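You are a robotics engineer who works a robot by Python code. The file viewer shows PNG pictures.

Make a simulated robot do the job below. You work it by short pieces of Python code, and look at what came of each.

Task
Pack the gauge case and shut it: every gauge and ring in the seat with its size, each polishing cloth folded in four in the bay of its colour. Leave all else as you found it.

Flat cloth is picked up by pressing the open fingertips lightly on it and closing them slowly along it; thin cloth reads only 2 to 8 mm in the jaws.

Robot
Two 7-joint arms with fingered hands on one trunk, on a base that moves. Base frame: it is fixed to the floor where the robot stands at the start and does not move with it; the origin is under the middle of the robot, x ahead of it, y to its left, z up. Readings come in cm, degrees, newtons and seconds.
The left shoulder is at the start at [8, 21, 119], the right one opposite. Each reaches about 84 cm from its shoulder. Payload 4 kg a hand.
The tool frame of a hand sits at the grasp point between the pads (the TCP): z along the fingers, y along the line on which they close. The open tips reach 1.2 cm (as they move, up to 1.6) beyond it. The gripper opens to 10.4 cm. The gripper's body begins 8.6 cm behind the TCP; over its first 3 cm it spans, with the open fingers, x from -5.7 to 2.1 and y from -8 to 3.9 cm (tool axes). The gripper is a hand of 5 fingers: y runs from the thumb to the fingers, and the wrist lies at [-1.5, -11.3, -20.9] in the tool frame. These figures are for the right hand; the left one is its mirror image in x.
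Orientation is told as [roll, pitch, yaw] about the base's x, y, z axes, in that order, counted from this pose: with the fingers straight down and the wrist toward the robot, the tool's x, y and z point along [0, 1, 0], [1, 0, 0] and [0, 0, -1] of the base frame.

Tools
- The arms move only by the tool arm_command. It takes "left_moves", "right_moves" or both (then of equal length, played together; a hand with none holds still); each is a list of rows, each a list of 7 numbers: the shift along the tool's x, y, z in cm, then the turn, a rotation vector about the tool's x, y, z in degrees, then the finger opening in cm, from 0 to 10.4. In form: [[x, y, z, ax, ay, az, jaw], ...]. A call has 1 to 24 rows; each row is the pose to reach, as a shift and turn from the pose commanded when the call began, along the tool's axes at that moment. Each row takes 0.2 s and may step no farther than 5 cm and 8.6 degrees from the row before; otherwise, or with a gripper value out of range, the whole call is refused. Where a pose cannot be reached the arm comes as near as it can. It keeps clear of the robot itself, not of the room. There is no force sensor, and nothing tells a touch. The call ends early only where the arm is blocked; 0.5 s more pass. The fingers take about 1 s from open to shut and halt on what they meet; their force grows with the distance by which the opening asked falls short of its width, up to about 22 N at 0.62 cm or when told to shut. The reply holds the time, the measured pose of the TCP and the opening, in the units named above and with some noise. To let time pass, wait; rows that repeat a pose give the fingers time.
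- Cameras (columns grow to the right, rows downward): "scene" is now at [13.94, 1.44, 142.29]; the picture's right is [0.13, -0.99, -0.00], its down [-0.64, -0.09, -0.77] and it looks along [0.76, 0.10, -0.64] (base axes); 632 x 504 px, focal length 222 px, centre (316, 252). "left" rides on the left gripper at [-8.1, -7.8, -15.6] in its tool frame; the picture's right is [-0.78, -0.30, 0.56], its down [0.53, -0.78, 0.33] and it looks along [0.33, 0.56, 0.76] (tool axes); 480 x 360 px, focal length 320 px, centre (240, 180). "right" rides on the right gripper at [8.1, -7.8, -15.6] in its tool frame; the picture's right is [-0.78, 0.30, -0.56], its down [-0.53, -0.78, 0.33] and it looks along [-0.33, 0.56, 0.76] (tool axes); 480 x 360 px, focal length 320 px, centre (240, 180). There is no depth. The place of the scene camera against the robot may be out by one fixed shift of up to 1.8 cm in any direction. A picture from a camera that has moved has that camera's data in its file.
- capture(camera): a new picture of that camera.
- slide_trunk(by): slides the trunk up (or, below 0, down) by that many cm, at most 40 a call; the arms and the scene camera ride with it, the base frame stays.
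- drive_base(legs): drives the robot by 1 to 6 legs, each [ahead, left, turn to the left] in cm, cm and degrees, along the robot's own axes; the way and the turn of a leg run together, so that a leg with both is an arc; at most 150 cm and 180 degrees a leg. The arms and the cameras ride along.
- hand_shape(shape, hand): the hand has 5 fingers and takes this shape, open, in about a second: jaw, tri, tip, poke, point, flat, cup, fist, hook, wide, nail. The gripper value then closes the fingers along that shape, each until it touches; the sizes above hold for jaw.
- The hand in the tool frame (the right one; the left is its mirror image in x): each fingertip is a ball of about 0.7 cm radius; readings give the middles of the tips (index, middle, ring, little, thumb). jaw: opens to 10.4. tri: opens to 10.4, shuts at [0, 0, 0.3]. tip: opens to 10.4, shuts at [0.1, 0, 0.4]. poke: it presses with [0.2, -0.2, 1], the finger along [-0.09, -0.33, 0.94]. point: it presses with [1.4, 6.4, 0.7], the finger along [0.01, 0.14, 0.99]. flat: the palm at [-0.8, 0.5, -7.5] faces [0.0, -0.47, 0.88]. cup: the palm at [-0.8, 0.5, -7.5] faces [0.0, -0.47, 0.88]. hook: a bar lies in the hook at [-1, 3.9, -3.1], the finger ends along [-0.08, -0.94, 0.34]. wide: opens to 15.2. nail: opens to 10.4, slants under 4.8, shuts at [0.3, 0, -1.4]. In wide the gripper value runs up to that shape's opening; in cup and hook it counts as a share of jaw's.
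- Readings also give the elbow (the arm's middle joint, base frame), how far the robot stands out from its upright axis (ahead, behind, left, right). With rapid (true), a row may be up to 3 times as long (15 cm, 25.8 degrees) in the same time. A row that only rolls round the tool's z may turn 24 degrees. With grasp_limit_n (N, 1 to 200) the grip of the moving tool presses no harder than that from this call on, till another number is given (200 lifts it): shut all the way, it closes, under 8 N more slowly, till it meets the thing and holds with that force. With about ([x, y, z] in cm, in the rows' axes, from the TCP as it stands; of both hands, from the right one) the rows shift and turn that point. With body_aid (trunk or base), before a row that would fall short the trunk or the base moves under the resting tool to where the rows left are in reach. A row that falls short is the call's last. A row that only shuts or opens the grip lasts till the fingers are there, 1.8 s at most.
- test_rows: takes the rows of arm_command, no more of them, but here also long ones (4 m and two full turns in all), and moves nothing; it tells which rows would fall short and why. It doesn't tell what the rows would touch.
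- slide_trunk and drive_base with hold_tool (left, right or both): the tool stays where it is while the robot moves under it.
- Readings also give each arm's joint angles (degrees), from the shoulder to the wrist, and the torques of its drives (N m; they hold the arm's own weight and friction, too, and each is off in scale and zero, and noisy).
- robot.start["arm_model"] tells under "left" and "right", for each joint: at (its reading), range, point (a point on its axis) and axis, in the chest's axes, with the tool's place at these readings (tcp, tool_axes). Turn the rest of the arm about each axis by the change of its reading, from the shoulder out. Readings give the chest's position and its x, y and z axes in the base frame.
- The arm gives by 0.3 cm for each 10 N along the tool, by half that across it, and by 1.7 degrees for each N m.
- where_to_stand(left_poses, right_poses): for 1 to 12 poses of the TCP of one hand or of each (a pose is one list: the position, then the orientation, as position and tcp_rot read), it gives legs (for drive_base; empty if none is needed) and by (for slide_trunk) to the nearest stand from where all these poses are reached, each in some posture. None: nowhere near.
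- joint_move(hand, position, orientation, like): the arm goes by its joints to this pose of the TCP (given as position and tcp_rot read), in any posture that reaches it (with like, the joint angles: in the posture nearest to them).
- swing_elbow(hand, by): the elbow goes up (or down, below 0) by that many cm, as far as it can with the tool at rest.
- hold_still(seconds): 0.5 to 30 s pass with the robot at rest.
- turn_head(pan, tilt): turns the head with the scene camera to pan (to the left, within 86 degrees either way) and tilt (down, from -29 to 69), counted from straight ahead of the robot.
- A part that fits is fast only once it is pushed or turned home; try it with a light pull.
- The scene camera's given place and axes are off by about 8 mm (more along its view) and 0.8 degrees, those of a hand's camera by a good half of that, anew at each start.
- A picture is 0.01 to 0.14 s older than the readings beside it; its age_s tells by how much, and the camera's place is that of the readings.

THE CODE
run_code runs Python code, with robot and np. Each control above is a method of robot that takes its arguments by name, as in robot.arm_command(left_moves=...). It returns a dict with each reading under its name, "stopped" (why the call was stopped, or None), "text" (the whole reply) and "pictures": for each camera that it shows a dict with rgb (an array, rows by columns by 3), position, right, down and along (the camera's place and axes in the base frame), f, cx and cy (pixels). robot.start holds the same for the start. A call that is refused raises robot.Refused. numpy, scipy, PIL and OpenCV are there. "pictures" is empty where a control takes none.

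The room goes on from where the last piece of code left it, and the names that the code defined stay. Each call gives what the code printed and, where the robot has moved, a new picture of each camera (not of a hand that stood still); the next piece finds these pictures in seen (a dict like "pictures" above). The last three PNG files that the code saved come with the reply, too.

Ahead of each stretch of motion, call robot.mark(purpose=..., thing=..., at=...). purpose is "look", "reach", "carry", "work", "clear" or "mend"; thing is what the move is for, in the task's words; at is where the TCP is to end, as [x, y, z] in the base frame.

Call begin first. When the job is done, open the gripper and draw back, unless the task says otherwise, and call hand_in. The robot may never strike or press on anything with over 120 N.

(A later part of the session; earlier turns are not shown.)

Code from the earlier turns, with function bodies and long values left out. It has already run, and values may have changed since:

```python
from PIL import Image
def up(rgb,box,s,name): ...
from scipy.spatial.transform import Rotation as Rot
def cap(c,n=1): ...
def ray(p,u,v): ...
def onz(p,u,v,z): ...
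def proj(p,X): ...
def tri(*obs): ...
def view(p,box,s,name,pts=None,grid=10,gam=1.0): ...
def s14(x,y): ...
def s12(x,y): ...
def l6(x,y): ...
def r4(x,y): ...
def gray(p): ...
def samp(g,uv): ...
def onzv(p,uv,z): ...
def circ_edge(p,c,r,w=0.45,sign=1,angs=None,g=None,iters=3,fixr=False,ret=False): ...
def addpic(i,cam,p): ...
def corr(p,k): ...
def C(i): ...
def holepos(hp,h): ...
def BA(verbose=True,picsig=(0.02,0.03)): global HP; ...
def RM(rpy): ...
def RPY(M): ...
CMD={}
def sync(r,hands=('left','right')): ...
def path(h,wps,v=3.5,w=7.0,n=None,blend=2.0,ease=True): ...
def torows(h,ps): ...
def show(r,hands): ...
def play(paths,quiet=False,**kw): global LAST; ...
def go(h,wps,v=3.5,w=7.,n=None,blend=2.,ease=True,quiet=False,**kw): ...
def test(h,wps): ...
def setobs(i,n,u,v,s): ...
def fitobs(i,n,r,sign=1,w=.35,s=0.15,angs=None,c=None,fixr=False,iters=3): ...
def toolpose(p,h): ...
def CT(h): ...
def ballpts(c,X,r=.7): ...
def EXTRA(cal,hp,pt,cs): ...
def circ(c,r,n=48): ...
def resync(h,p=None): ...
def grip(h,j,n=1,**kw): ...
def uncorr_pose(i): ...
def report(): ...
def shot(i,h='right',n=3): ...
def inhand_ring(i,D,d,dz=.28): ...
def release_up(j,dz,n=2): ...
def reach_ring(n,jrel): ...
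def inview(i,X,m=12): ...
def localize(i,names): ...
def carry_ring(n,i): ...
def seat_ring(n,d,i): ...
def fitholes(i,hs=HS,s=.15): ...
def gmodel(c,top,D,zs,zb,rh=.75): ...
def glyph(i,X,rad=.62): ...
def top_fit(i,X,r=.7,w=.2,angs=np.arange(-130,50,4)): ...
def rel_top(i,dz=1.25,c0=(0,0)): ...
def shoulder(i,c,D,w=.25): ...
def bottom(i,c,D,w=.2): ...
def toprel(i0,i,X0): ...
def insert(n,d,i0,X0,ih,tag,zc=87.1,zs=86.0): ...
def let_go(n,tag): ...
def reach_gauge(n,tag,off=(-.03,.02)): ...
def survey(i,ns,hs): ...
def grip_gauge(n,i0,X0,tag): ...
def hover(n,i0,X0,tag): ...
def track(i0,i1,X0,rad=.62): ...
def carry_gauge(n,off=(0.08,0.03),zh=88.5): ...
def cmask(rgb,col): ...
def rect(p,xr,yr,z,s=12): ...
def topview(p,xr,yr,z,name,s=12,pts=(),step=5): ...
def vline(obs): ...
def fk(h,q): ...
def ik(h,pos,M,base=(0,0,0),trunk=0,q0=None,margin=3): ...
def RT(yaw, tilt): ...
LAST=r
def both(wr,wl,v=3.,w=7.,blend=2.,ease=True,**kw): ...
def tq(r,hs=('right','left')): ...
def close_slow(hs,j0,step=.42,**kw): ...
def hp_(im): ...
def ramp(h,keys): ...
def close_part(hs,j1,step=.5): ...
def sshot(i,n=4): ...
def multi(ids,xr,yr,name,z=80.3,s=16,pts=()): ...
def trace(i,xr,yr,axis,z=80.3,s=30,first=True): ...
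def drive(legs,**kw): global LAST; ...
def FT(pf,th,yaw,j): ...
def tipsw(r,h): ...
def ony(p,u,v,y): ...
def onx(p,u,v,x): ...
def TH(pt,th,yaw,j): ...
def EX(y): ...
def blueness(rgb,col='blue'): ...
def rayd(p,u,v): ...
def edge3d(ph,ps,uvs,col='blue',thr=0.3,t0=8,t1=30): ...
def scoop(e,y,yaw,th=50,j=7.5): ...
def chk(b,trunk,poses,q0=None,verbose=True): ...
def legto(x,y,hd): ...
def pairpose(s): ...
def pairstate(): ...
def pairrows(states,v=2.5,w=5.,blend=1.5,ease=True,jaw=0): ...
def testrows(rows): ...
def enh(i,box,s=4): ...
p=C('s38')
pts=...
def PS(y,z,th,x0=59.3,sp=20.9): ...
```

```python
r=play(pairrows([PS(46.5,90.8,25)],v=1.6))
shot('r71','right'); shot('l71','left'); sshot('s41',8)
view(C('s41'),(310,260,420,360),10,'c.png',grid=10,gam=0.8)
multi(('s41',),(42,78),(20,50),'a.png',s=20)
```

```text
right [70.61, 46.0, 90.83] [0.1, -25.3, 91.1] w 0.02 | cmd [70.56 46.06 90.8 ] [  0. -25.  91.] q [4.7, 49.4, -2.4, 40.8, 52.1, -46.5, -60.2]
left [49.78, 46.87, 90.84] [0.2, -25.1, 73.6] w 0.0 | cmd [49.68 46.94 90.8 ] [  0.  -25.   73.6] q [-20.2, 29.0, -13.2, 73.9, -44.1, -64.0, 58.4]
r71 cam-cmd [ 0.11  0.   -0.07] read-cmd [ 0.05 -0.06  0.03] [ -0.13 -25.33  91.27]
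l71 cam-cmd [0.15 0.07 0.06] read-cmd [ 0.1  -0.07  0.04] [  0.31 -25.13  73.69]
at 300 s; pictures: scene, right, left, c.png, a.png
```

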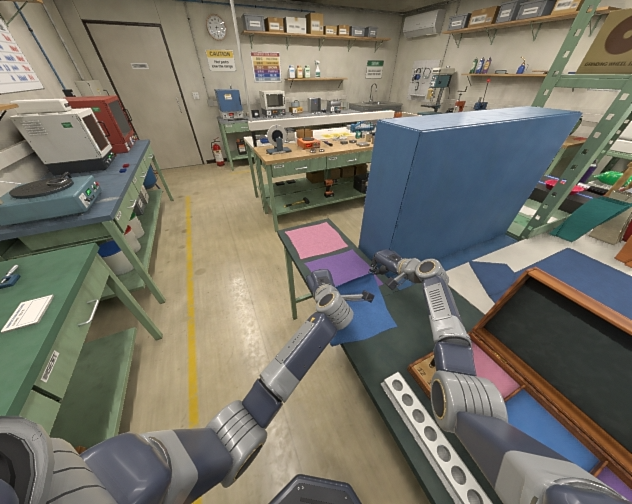

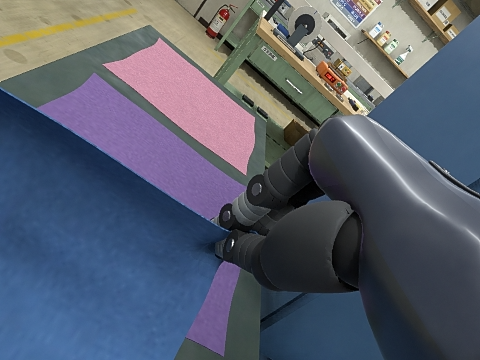

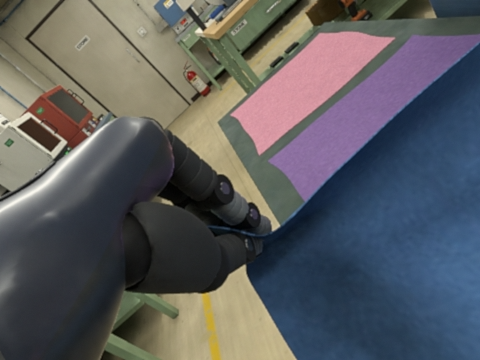

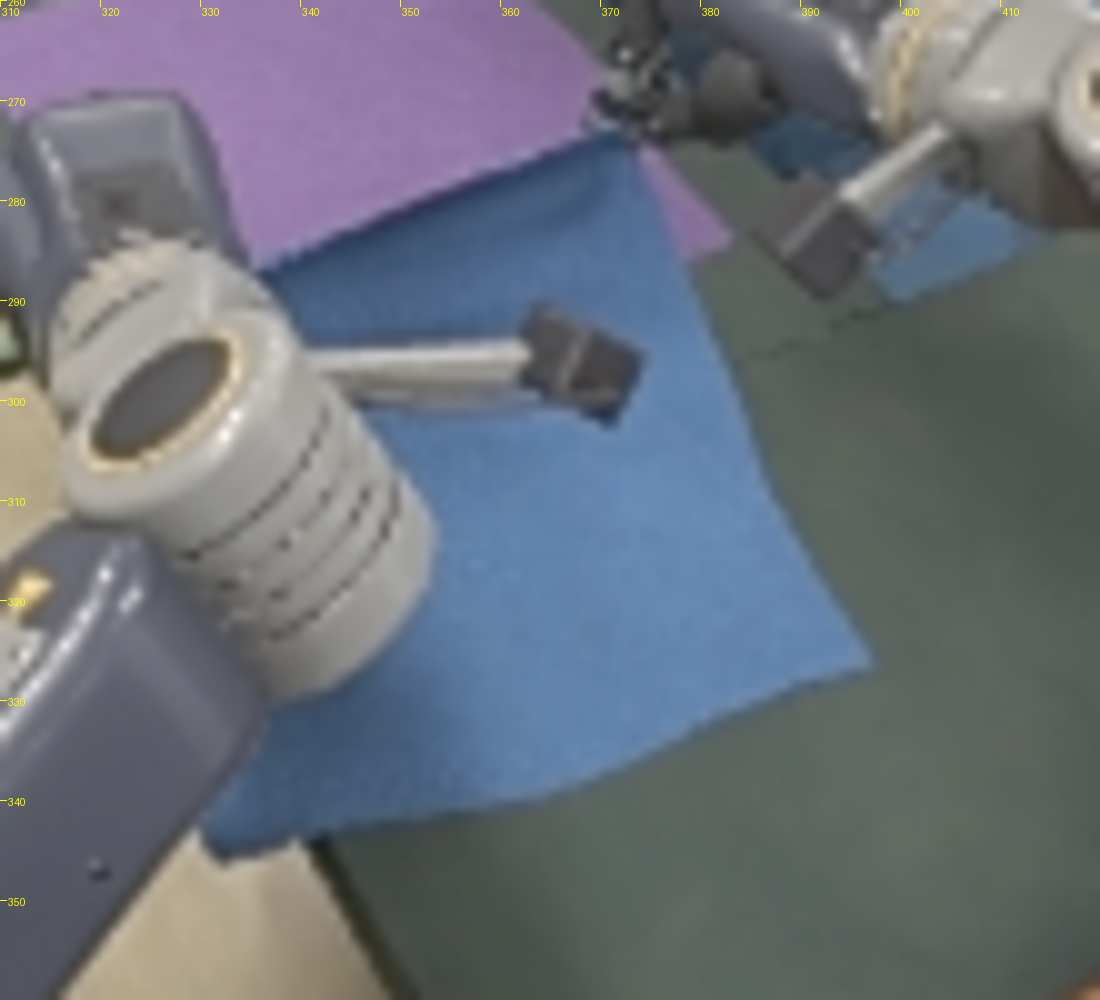

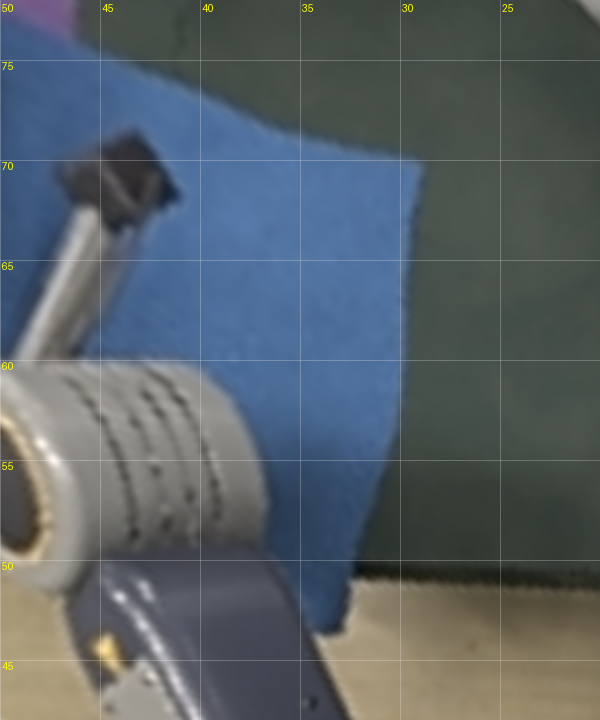

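```python
robot.mark(purpose='work',thing='blue polishing cloth',at=[69.2,31.2,84])
r=play(pairrows([[59.7,41.3,89.7,86,27,3.4,-13,20.9],[59.1,35.2,86.9,84,32,3.4,-12,20.9],[58.85,32.6,84.0,83,36,3.4,-11,20.9]],v=1.7,blend=1.5))
shot('r72','right'); shot('l72','left'); sshot('s42',8)
view(C('s42'),(310,260,420,360),10,'c.png',grid=10,gam=0.8)
multi(('s42','r72','l72'),(42,78),(22,50),'a.png',s=18)
```

```text
right [69.18, 31.36, 83.97] [0.2, -36.1, 86.2] w 0.02 | cmd [69.22 31.33 84.  ] [  0.  -36.   86.4] q [13.8, 17.6, 3.8, 67.9, 70.3, -49.1, -81.1]
left [48.48, 33.84, 83.94] [0.1, -35.8, 71.8] w 0.0 | cmd [48.48 33.87 84.  ] [ -0. -36.  72.] q [-31.7, 13.6, -22.8, 73.6, -67.9, -69.9, 87.8]
r72 cam-cmd [ 0.1  -0.04  0.06] read-cmd [-0.04  0.03 -0.03] [  0.24 -36.12  86.22]
l72 cam-cmd [ 0.08  0.02 -0.07] read-cmd [ 0.   -0.03 -0.06] [  0.18 -35.81  71.72]
at 303 s; pictures: scene, right, left, c.png, a.png
```

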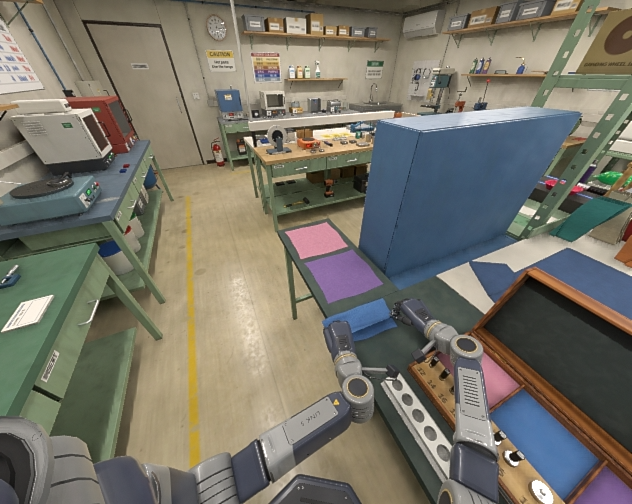

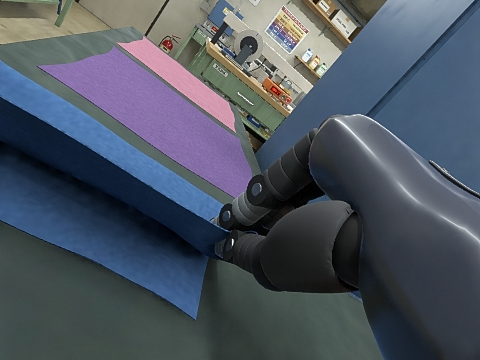

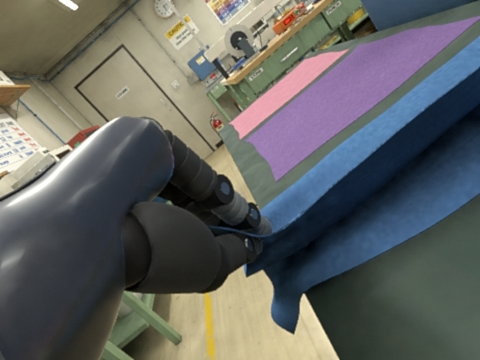

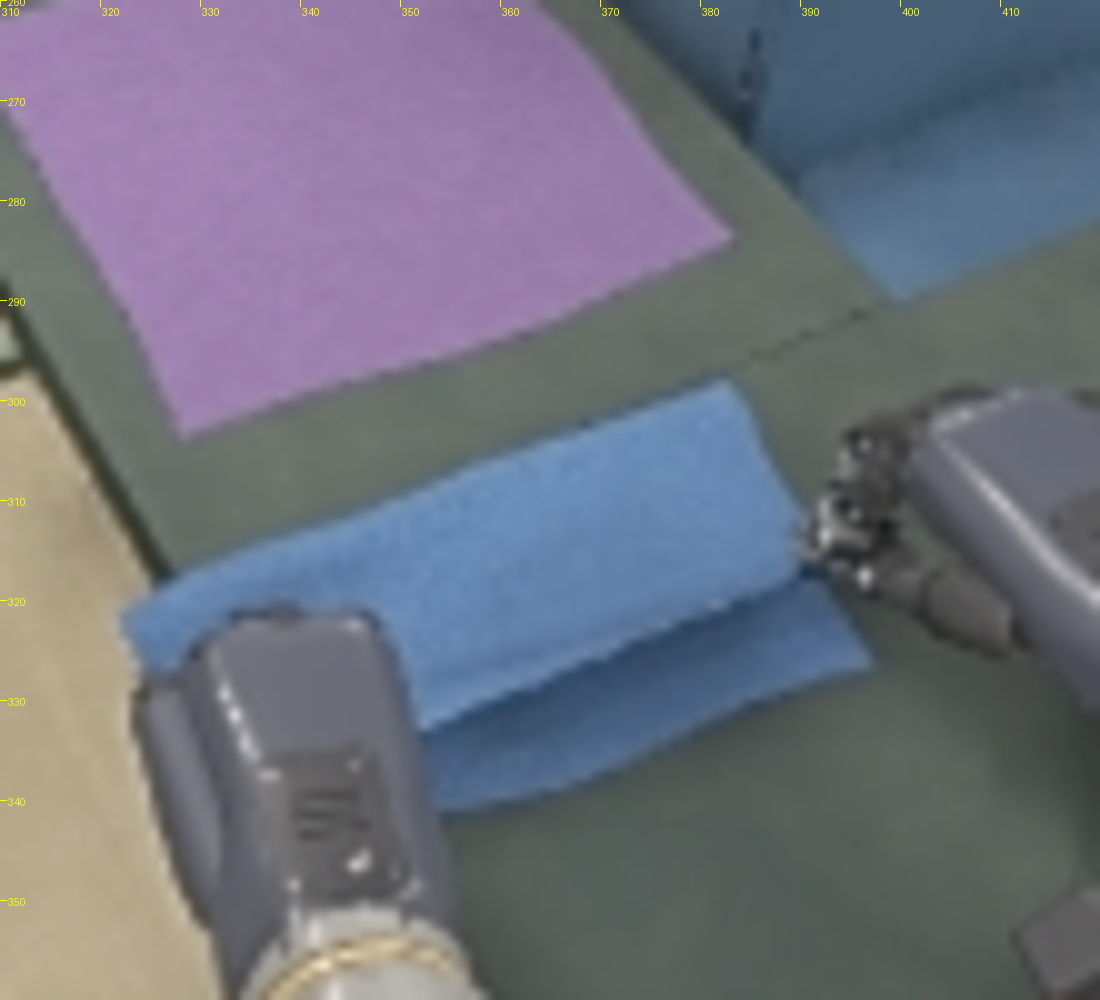

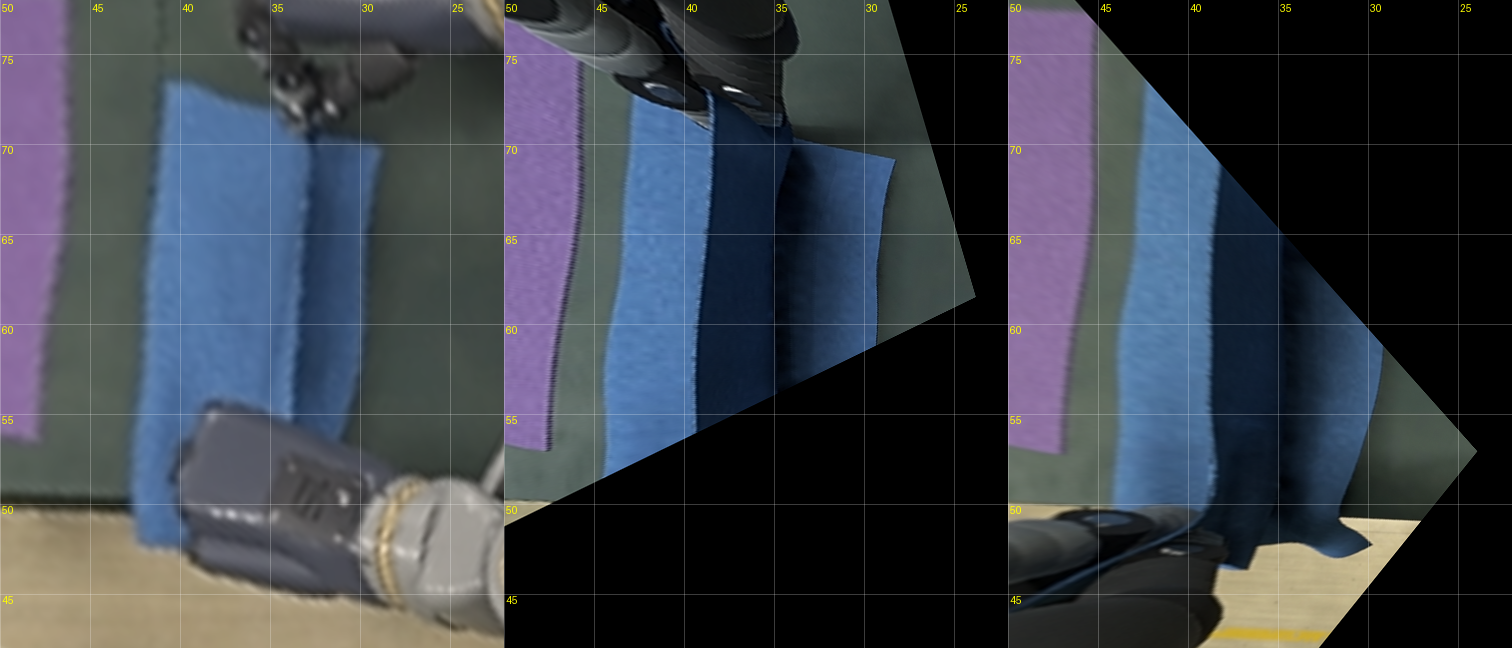

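```python
r=play(pairrows([[58.6,30.8,82.9,83.5,40,3.4,-11,20.9]],v=1.0,ease=False),quiet=True)
robot.mark(purpose='clear',thing='blue polishing cloth',at=[68.5,23,88])
s=pairstate()
r=play({h:[(CMD[h][0],CMD[h][1],j) for j in(1.0,2.0,2.2)] for h in('right','left')},quiet=True)
t=s.copy(); t[0]-=0.3; t[1]-=3.2; t[2]+=0.5; u=t.copy(); u[1]-=1.5; u[2]+=4.5
r=play(pairrows([t,u],v=1.8,blend=1.,jaw=2.2))
shot('r73','right'); shot('l73','left'); sshot('s43',8)
view(C('s43'),(310,260,420,360),10,'c.png',grid=10,gam=0.8)
multi(('s43','r73','l73'),(42,78),(22,50),'a.png',s=18)
```

```text
right [68.8, 24.84, 87.86] [0.2, -39.9, 86.7] w 2.23 | cmd [68.68 24.92 87.9 ] [ -0.  -40.   86.9] q [19.4, 9.4, 7.7, 81.8, 72.9, -59.7, -80.8]
left [47.89, 27.15, 87.84] [0.0, -39.8, 72.7] w 2.19 | cmd [47.92 27.28 87.9 ] [  0.  -40.   72.5] q [-40.0, 13.3, -27.1, 78.9, -70.7, -84.3, 88.0]
r73 cam-cmd [ 0.12 -0.08 -0.03] read-cmd [ 0.12 -0.08 -0.04] [ -0.01 -39.92  86.71]
l73 cam-cmd [-0.04  0.1   0.11] read-cmd [-0.03 -0.13 -0.06] [  0.04 -39.97  72.76]
at 307 s; pictures: scene, right, left, c.png, a.png
```

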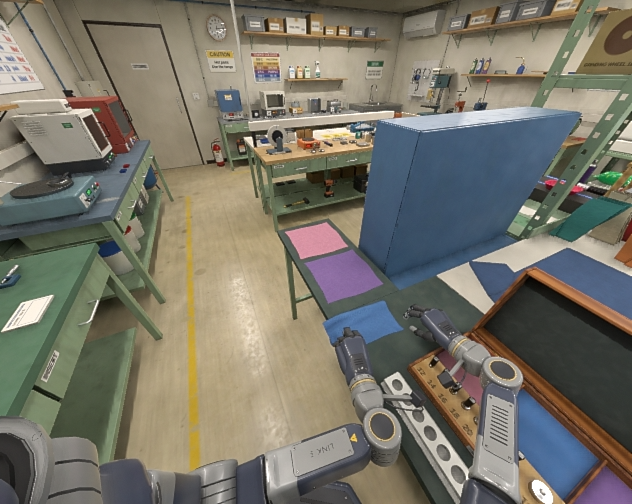

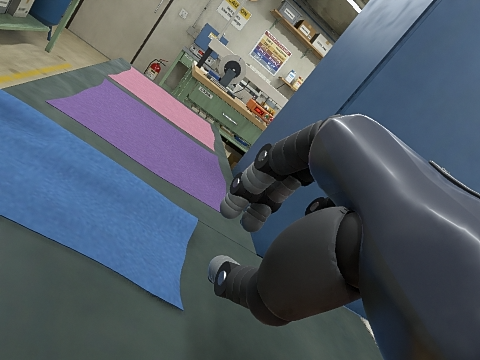

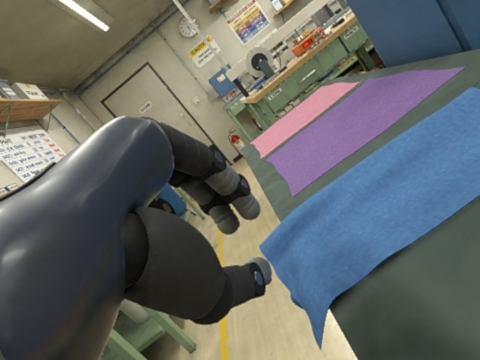

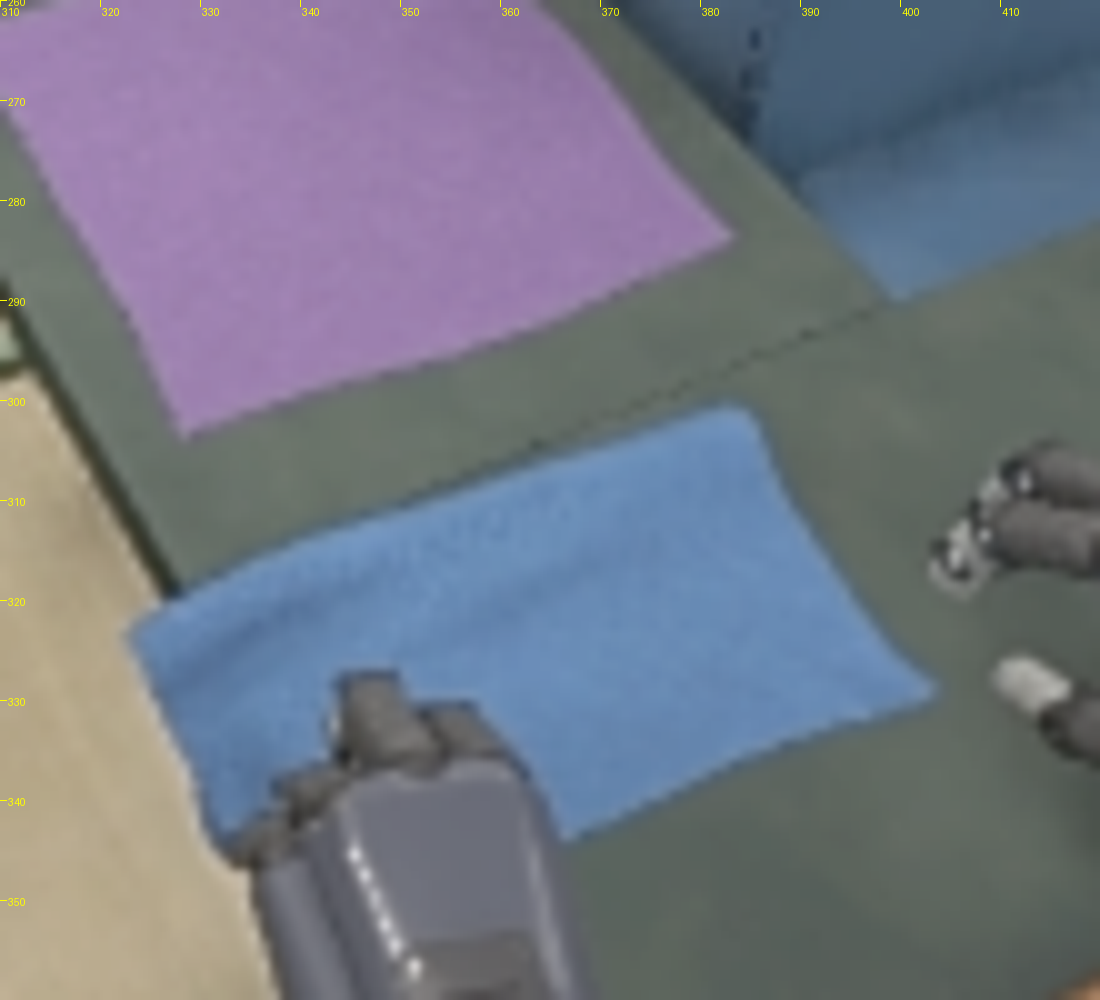

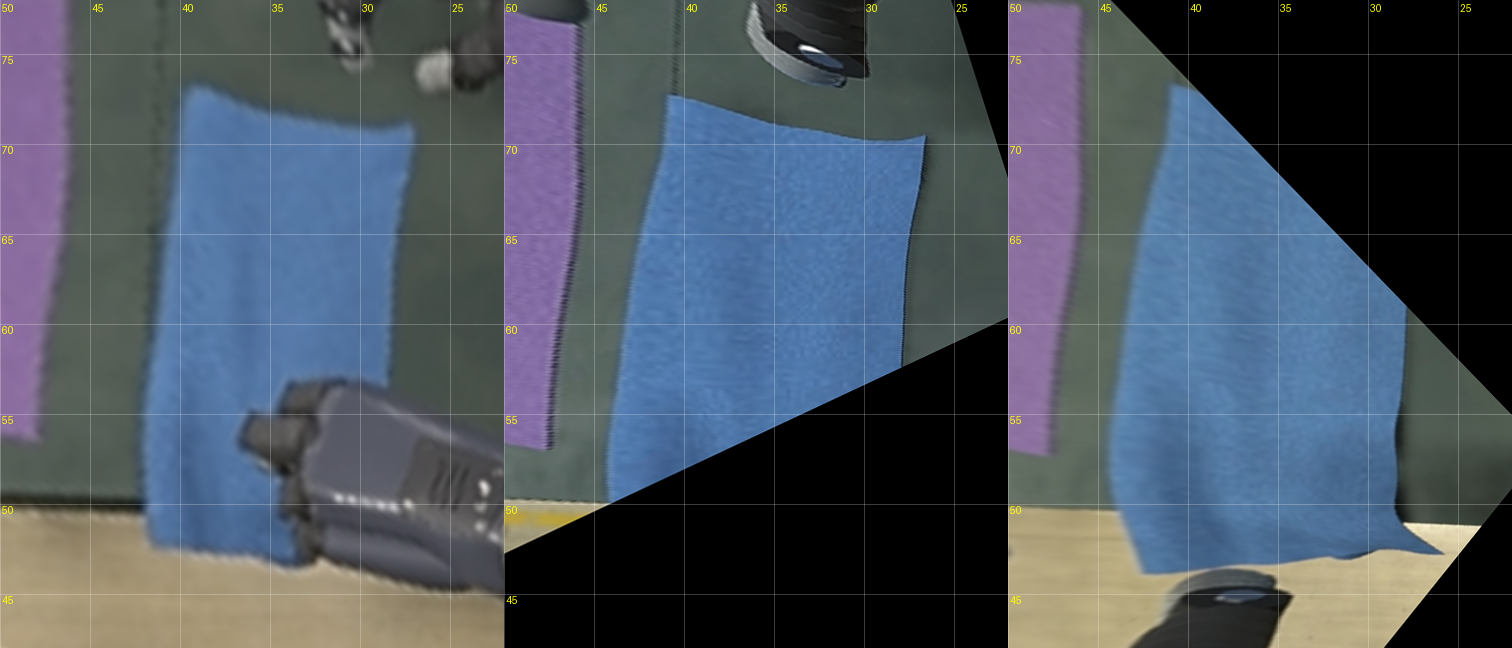

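```python
b=tuple(LAST['robot x, y, heading']); q0={h:LAST[h+'_joint angles'] for h in('right','left')}
print(b,LAST['chest position'])
for th in (50,40):
  chk(b,5,{'right':[((56,26,92),[0,-40,55]),((44,30,84),[0,-th,25]),((47,32,79),[0,-th,25]),((50,32,95),[0,-35,25]),((52,32,110),[0,-35,25])],
         'left':[((44,36,90),[0,-40,20]),((44,42,84),[0,-th,-29]),((47.4,40,79),[0,-th,-29]),((50,40,95),[0,-35,-29]),((52,40,110),[0,-35,-29])]},q0)
print('bay')
chk((20,-9,0),5,{'right':[((72,-13,112),[0,-35,25]),((72,-13,104),[0,-33,25]),((87,-13,93),[0,-30,25]),((74,-13,85),[0,-35,25])],
         'left':[((72,-5,112),[0,-35,-29]),((72,-5,104),[0,-33,-29]),((87,-5,93),[0,-30,-29]),((74,-5,85),[0,-35,-29])]})
```

```text
(18.43, -8.34, 55.3) [18.57, -8.13, 123.89]
   right (56, 26, 92) [0, -40, 55] 0.0 [ 72. -44. -55. 109.  38. -21. -77.] elbow [ 19.  -9. 103.]
   right (44, 30, 84) [0, -50, 25] 0.0 [ 78. -46. -76.  57.  21.  63. -56.] elbow [ 19.  -7. 103.]
   right (47, 32, 79) [0, -50, 25] 0.0 [ 92. -41. -83.  41.  18.  66. -49.] elbow [ 23.  -3. 101.]
   right (50, 32, 95) [0, -35, 25] 0.0 [ 82. -63. -79.  87.  42.  35. -96.] elbow [ 15.  -3. 111.]
   right (52, 32, 110) [0, -35, 25] 0.0 [  88.  -63. -108.   98.   73.   50. -138.] elbow [ 17.  -1. 110.]
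   left (44, 36, 90) [0, -40, 20] 0.0 [ -13.   -4.    6.   98. -122.   34.  120.] elbow [ 3.  8. 94.]
   left (44, 42, 84) [0, -50, -29] 0.01 [  11.   50.   14.    7. -110.   95.   57.] elbow [ 15.  30. 103.]
   left (47.4, 40, 79) [0, -50, -29] 2.08 [   6.   47.   14.    5. -107.   87.   52.] elbow [ 16.  28. 102.]
   left (50, 40, 95) [0, -35, -29] 0.0 [  -2.   44.   10.   51. -115.   91.   95.] elbow [ 18.  26. 101.]
   left (52, 40, 110) [0, -35, -29] 0.0 [  -4.   57.    9.   59. -115.   96.  115.] elbow [ 21.  29. 106.]
   right (56, 26, 92) [0, -40, 55] 0.0 [ 72. -44. -55. 109.  38. -21. -77.] elbow [ 19.  -9. 103.]
   right (44, 30, 84) [0, -40, 25] 0.0 [ 77. -52. -72.  66.  26.  51. -64.] elbow [ 17.  -7. 106.]
   right (47, 32, 79) [0, -40, 25] 0.0 [ 88. -46. -77.  53.  24.  53. -58.] elbow [ 21.  -4. 103.]
   right (50, 32, 95) [0, -35, 25] 0.0 [ 82. -63. -79.  87.  42.  35. -96.] elbow [ 15.  -3. 111.]
   right (52, 32, 110) [0, -35, 25] 0.0 [  88.  -63. -108.   98.   73.   50. -138.] elbow [ 17.  -1. 110.]
   left (44, 36, 90) [0, -40, 20] 0.0 [ -13.   -4.    6.   98. -122.   34.  120.] elbow [ 3.  8. 94.]
   left (44, 42, 84) [0, -40, -29] 0.0 [   9.   43.    7.   28. -110.   92.   70.] elbow [ 14.  27. 101.]
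   left (47.4, 40, 79) [0, -40, -29] 0.12 [   5.   50.    8.    5. -109.   83.   56.] elbow [ 17.  29. 103.]
   left (50, 40, 95) [0, -35, -29] 0.0 [  -0.   44.    6.   51. -112.   90.   95.] elbow [ 17.  26. 101.]
   left (52, 40, 110) [0, -35, -29] 0.0 [  -2.   57.    5.   59. -112.   95.  115.] elbow [ 20.  29. 106.]
bay
   right (72, -13, 112) [0, -35, 25] 0.0 [ -7.  27.  -9. 121.  11. -75.  -2.] elbow [ 40. -29.  96.]
   right (72, -13, 104) [0, -33, 25] 0.0 [ -6.  14. -10. 117.  11. -61.  -6.] elbow [ 33. -30.  94.]
   right (87, -13, 93) [0, -30, 25] 0.0 [ -3.  30. -10.  73.  23. -38. -19.] elbow [ 41. -30.  97.]
   right (74, -13, 85) [0, -35, 25] 0.0 [ -4.   0. -10.  89.  32. -21. -34.] elbow [ 26. -30.  94.]
   left (72, -5, 112) [0, -35, -29] 0.0 [ -4.  27.  -9. 120.  18. -75.  -6.] elbow [40. 11. 96.]
   left (72, -5, 104) [0, -33, -29] 0.0 [ -4.  14.  -9. 116.  18. -62. -12.] elbow [34. 12. 94.]
   left (87, -5, 93) [0, -30, -29] 0.0 [ -2.  31.  -9.  72.  31. -39. -28.] elbow [42. 12. 97.]
   left (74, -5, 85) [0, -35, -29] 0.0 [ -2.   1.  -9.  88.  45. -25. -47.] elbow [27. 12. 94.]
at 307 s; pictures: none, as the robot has not moved
```

```python
for b in ((4,36,0),(5,28,10),(6,20,20)):
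  print(b)
  chk(b,5,{'right':[((43,30,88),[0,-40,25]),((44,30,82),[0,-50,25]),((48,32,79),[0,-50,25]),((50,32,95),[0,-35,25]),((55,32,112),[0,-35,25])],
         'left':[((43,42,88),[0,-40,-29]),((44,42,82),[0,-50,-29]),((48.4,40,79),[0,-50,-29]),((50,40,95),[0,-35,-29]),((55,40,112),[0,-35,-29])]})
```

```text
(4, 36, 0)
   right (43, 30, 88) [0, -40, 25] 0.0 [-29. -32.   4. 113.  -2.  -4.   4.] elbow [ -3.   6. 100.]
   right (44, 30, 82) [0, -50, 25] 0.0 [-28. -28.   4.  91.  -2.  23.   3.] elbow [-2.  8. 98.]
   right (48, 32, 79) [0, -50, 25] 0.0 [-29. -18.   5.  80.  -2.  25.   3.] elbow [ 2. 10. 96.]
   right (50, 32, 95) [0, -35, 25] 0.0 [-31. -11.  10. 118.   8. -35.  -6.] elbow [ 5. 11. 95.]
   right (55, 32, 112) [0, -35, 25] 0.0 [-24.  26.  10. 123.   8. -77.  -9.] elbow [22. 20. 96.]
   left (43, 42, 88) [0, -40, -29] 0.0 [-43. -33.  14. 112.   2.  -3.   6.] elbow [ -2.  69. 100.]
   left (44, 42, 82) [0, -50, -29] 0.0 [-42. -29.  13.  91.   2.  24.   5.] elbow [-0. 67. 99.]
   left (48.4, 40, 79) [0, -50, -29] 0.0 [-46. -18.  19.  79.  -2.  25.   8.] elbow [ 4. 65. 96.]
   left (50, 40, 95) [0, -35, -29] 0.0 [-52. -12.  32. 118.  17. -36. -10.] elbow [ 6. 63. 95.]
   left (55, 40, 112) [0, -35, -29] 0.0 [-36.  29.  27. 122.  12. -80. -20.] elbow [22. 49. 97.]
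(5, 28, 10)
   right (43, 30, 88) [0, -40, 25] 0.0 [  8. -39. -24. 112. -13.  -0.  -3.] elbow [ -4.   7. 102.]
   right (44, 30, 82) [0, -50, 25] 0.0 [  8. -33. -21.  91. -11.  26.  -1.] elbow [ -1.   7. 100.]
   right (48, 32, 79) [0, -50, 25] 0.0 [ 15. -23. -28.  80.  -8.  27.  -4.] elbow [ 3.  9. 97.]
   right (50, 32, 95) [0, -35, 25] 0.0 [ 20. -18. -41. 119. -15. -33.   3.] elbow [ 6.  9. 96.]
   right (55, 32, 112) [0, -35, 25] 0.0 [  5.  27. -33. 126.  -4. -79.  17.] elbow [29.  9. 97.]
   left (43, 42, 88) [0, -40, -29] 0.0 [  7. -25.  -1. 109.  76. -45. -84.] elbow [-5. 46. 98.]
   left (44, 42, 82) [0, -50, -29] 0.0 [  17.  -21.   -6.   88.  103.  -52. -117.] elbow [-2. 44. 97.]
   left (48.4, 40, 79) [0, -50, -29] 0.0 [  17.  -13.  -13.   76.  110.  -46. -124.] elbow [ 2. 47. 95.]
   left (50, 40, 95) [0, -35, -29] 0.0 [ 17.  -6. -22. 114.  43. -50. -46.] elbow [ 4. 48. 94.]
   left (55, 40, 112) [0, -35, -29] 0.0 [  9.  30. -18. 117.  34. -75. -11.] elbow [22. 55. 97.]
(6, 20, 20)
   right (43, 30, 88) [0, -40, 25] 0.0 [-35. -24. -16. 108. -83. -45.  84.] elbow [13. -9. 97.]
   right (44, 30, 82) [0, -50, 25] 0.0 [ -45.  -21.   -8.   88. -108.  -52.  117.] elbow [16. -9. 97.]
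   right (48, 32, 79) [0, -50, 25] 0.0 [ -45.  -13.   -3.   77. -113.  -47.  123.] elbow [17. -5. 95.]
   right (50, 32, 95) [0, -35, 25] 0.0 [-47.  -9.   6. 116. -46. -51.  47.] elbow [18. -3. 95.]
   right (55, 32, 112) [0, -35, 25] 0.0 [-37.  25.   7. 125. -25. -79.  10.] elbow [26. 12. 96.]
   left (43, 42, 88) [0, -40, -29] 0.0 [  9. -13.   3. 102.  76. -62. -84.] elbow [-1. 38. 95.]
   left (44, 42, 82) [0, -50, -29] 0.0 [  13.  -10.    1.   81.   97.  -63. -110.] elbow [ 0. 39. 95.]
   left (48.4, 40, 79) [0, -50, -29] 0.0 [   9.   -3.   -4.   69.  103.  -56. -117.] elbow [ 3. 41. 94.]
   left (50, 40, 95) [0, -35, -29] 0.0 [  6.   3.  -6. 106.  55. -60. -54.] elbow [ 6. 43. 94.]
   left (55, 40, 112) [0, -35, -29] 0.0 [  2.  34.  -6. 108.  45. -78. -25.] elbow [20. 48. 98.]
at 307 s; pictures: none, as the robot has not moved
```

```python
def rebase(w,bf,bn=None):
    bn=LAST['robot x, y, heading'] if bn is None else bn
    Rf=Rot.from_euler('z',bf[2],degrees=True).as_matrix(); Rn=Rot.from_euler('z',bn[2],degrees=True).as_matrix()
    p,o,j=w[:3]; M=o if np.ndim(o)==2 else RM(o)
    return (Rn@Rf.T@(np.array(p,float)-[bf[0],bf[1],0])+[bn[0],bn[1],0],Rn@Rf.T@M,j)
WR=[((42,30,88),[0,-40,25],5),((43,30.5,82),[0,-50,25],6),((48,32,79),[0,-50,25],6),((50,32,95),[0,-35,25],0),((55,32,112),[0,-35,25],0)]
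WL=[((42,42,88),[0,-40,-29],5),((43.5,41.5,82),[0,-50,-29],6),((48.4,40,79),[0,-50,-29],6),((50,40,95),[0,-35,-29],0),((55,40,112),[0,-35,-29],0)]
for b in ((4,36,0),(6,20,20),(5,28,10)):
    args={h+'_moves':torows(h,[rebase(w,b) for w in W]) for h,W in(('right',WR),('left',WL))}
    print(b,robot.test_rows(**args)['text'].split('\n')[0])
```

```text
(4, 36, 0) every row is in reach
(6, 20, 20) every row is in reach
(5, 28, 10) every row is in reach
at 307 s; pictures: scene
```

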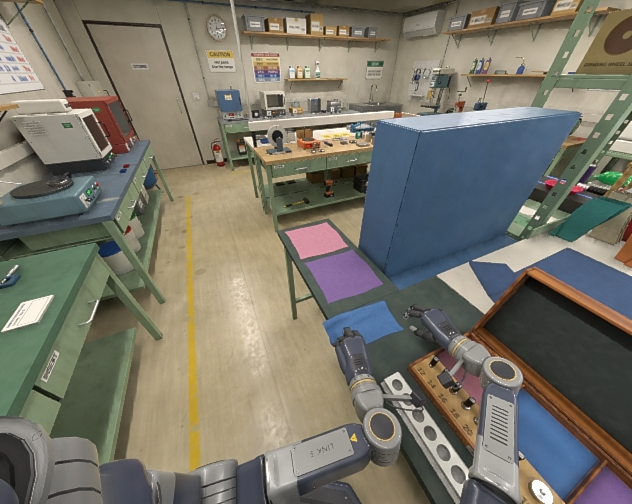

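```python
bf=(6,20,20)
robot.mark(purpose='reach',thing='blue polishing cloth',at=[42,30,88])
r=both([rebase(WR[0],bf)],[rebase(WL[0],bf)],v=3.5,w=7.5)
r=drive([legto(*bf)])
shot('r74','right'); shot('l74','left'); sshot('s44',8)
view(C('s44'),(200,260,400,400),6,'c.png',grid=10,gam=0.8)
multi(('s44','r74','l74'),(42,78),(22,50),'a.png',s=18)
```

```text
right [42.16, 20.65, 87.97] [-0.2, -39.9, 60.5] w 4.87 | cmd [42.03 20.62 88.  ] [ -0.  -40.   60.3] q [20.5, -43.9, -38.6, 108.7, 48.7, 12.5, -72.5]
left [35.19, 30.4, 87.97] [-0.2, -39.9, 6.4] w 4.96 | cmd [35.1  30.42 88.  ] [ -0.  -40.    6.3] q [-91.1, -51.3, 47.7, 103.5, -7.5, 11.6, 43.3]
drive [18.44 -8.34 55.3 ] -> [5.68, 20.12, 19.9] None
right [41.91, 29.98, 87.91] [-0.3, -40.0, 25.1] 4.87
left [41.97, 42.03, 88.0] [-0.2, -39.9, -29.0] 4.96
r74 cam-cmd [0.09 0.02 0.19] read-cmd [0. 0. 0.] [ -0.4  -40.06  25.35]
l74 cam-cmd [ 0.04 -0.15  0.1 ] read-cmd [0. 0. 0.] [ -0.08 -39.99 -28.97]
at 314 s; pictures: scene, right, left, c.png, a.png
```

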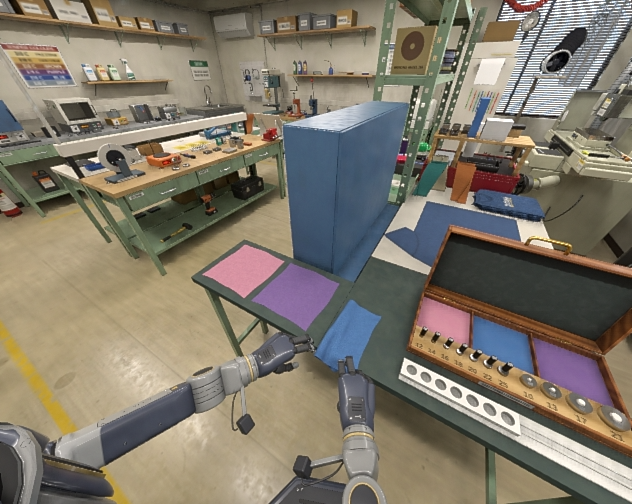

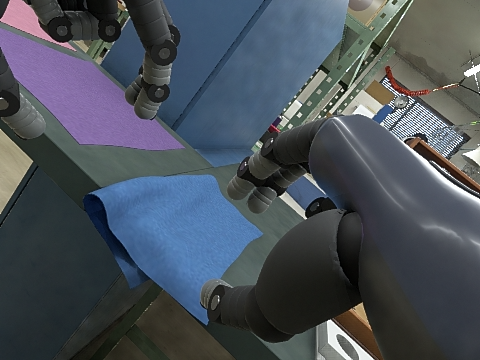

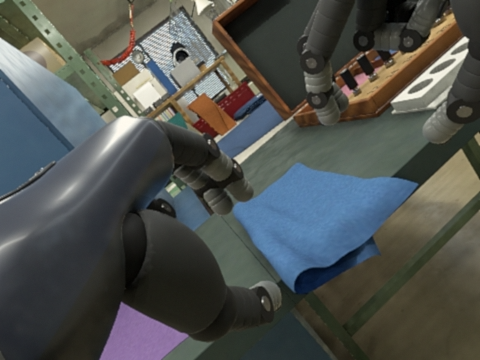

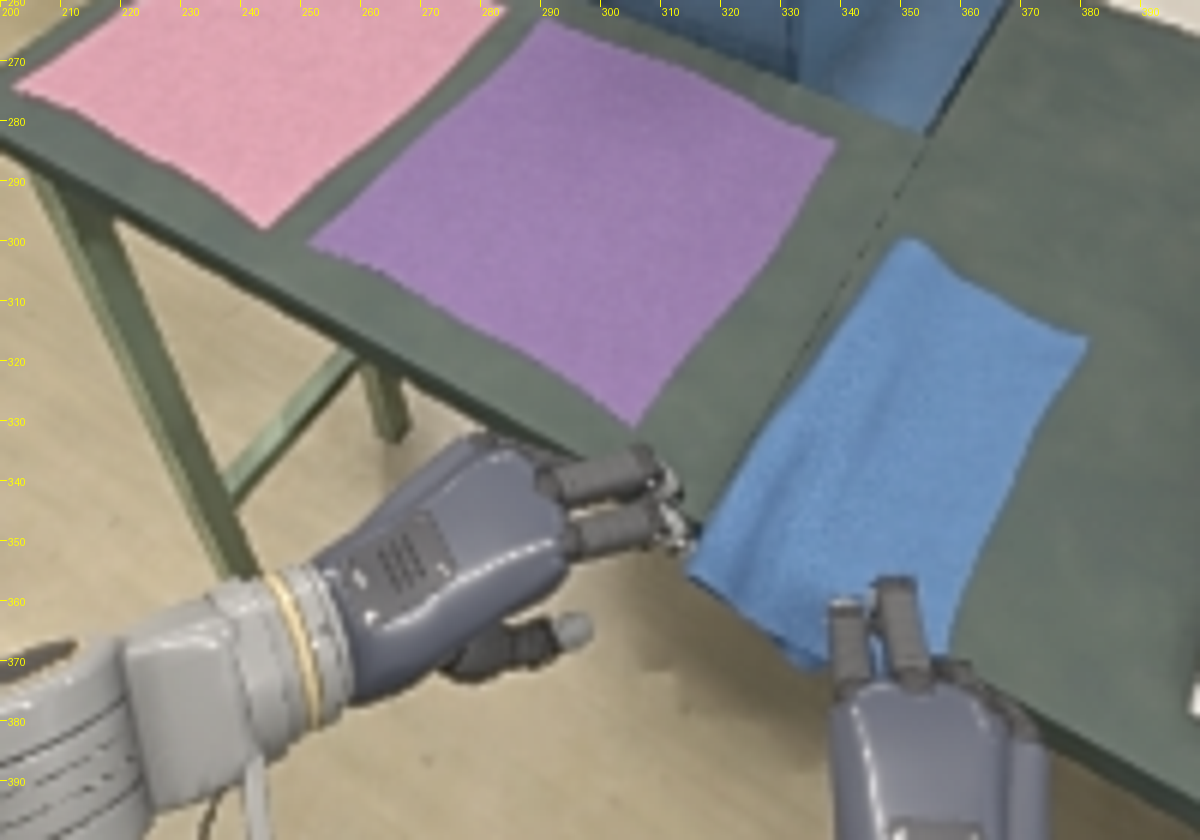

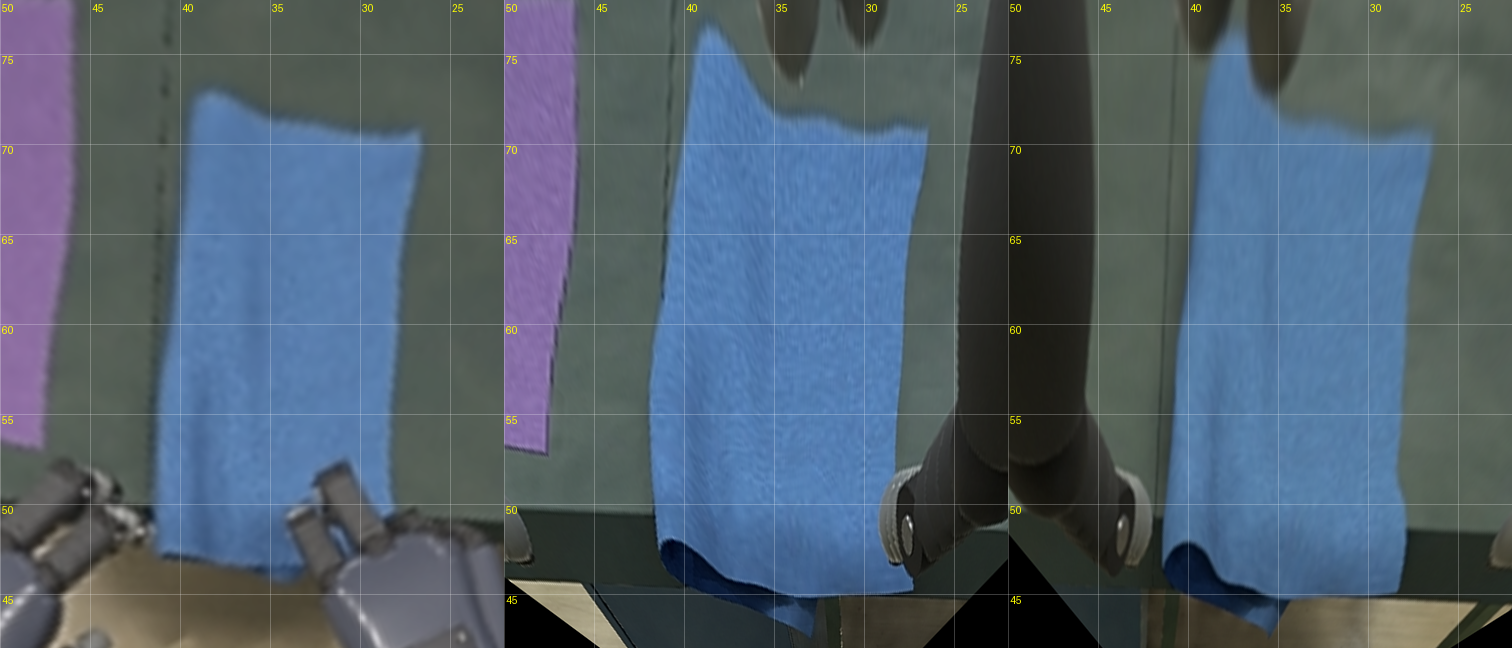

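```python
for a,b in(((133,288),(381,254)),((208,325),(419,184)),((84,200),(296,288))):
    P,e=tri((C('r74'),)+a,(C('l74'),)+b); print(P.round(2),e,'out',round(EX(P[1])-P[0],2))
def up(i,box,s,g=0.6):
    return np.array(Image.fromarray((255*(C(i)['rgb'][box[1]:box[3],box[0]:box[2]]/255.)**g).astype(np.uint8)).resize(((box[2]-box[0])*s,(box[3]-box[1])*s),Image.BICUBIC))
Image.fromarray(np.hstack([up('l74',(270,160,430,310),6),up('r74',(70,180,230,330),6)])).save('b.png')
```

```text
[47.47 33.53 76.49] [0.08 0.08] out 1.79
[47.28 26.92 78.87] [0.09 0.09] out 1.71
[46.87 41.1  80.14] [0.13 0.13] out 2.71
at 314 s; pictures: b.png
```

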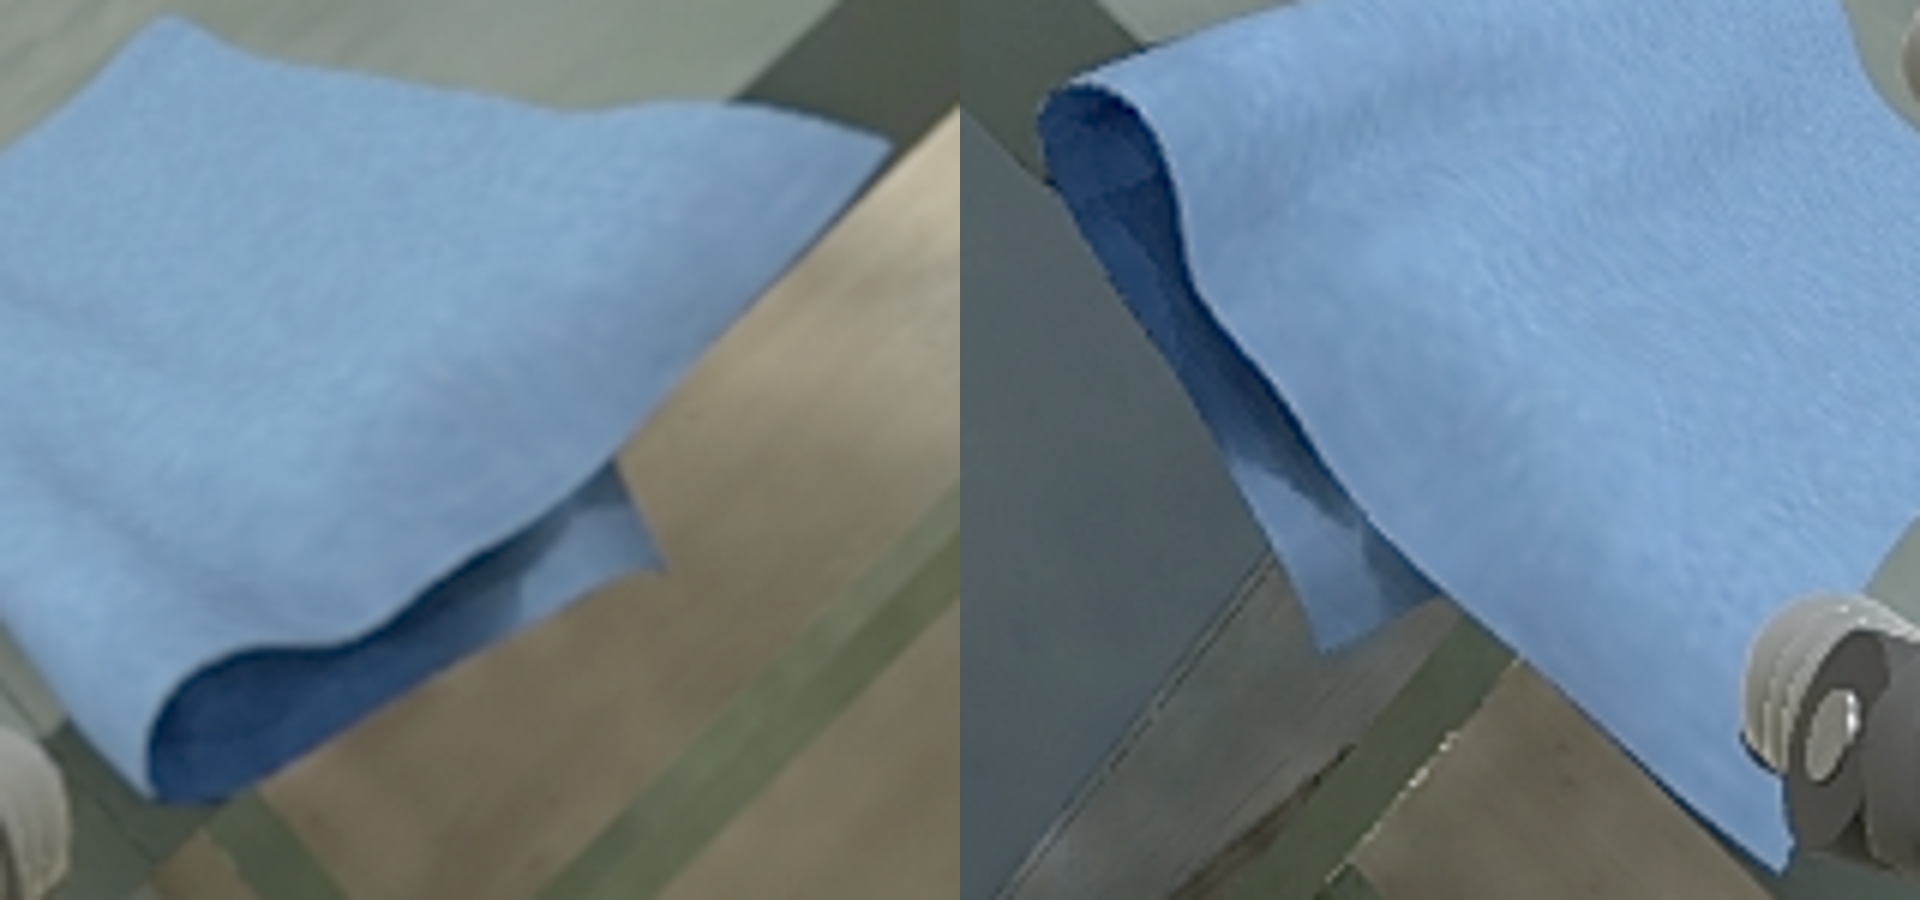

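```python
wr=TH((EX(31)-5.0,30.3,74.8),52,25,8.0); wl=TH((EX(40)-5.3,41.0,75.8),52,-29,7.0)
robot.mark(purpose='reach',thing='blue polishing cloth',at=list(wr[0].round(1)))
r=both([wr],[wl],v=2.5)
print(tipsw(r,'right'),tipsw(r,'left'))
shot('r75','right'); shot('l75','left')
Image.fromarray((255*(np.hstack([C('l75')['rgb'],C('r75')['rgb']])/255.)**0.6).astype(np.uint8)).resize((1920,720),Image.BICUBIC).save('b.png')
```

```text
right [46.65, 31.4, 78.86] [0.0, -52.1, 25.2] w 7.89 | cmd [46.59 31.44 78.74] [  0. -52.  25.] q [-5.3, -18.1, -28.2, 75.6, 42.3, 42.2, -43.1]
left [46.34, 39.81, 79.43] [-0.2, -51.8, -29.0] w 6.92 | cmd [46.32 39.84 79.34] [  0. -52. -29.] q [-93.7, -27.9, 54.8, 71.6, -11.2, 37.4, 31.6]
[[49.11 33.54 82.3 ]
 [49.88 32.   82.29]
 [44.17 30.24 74.91]] [[48.52 37.55 82.52]
 [49.31 39.17 82.43]
 [44.23 40.96 75.95]]
r75 cam-cmd [0.07 0.09 0.03] read-cmd [ 0.06 -0.04  0.12] [ -0.13 -52.11  25.33]
l75 cam-cmd [ 0.   -0.18  0.12] read-cmd [ 0.02 -0.03  0.09] [ -0.37 -51.8  -28.79]
at 316 s; pictures: scene, right, left, b.png
```

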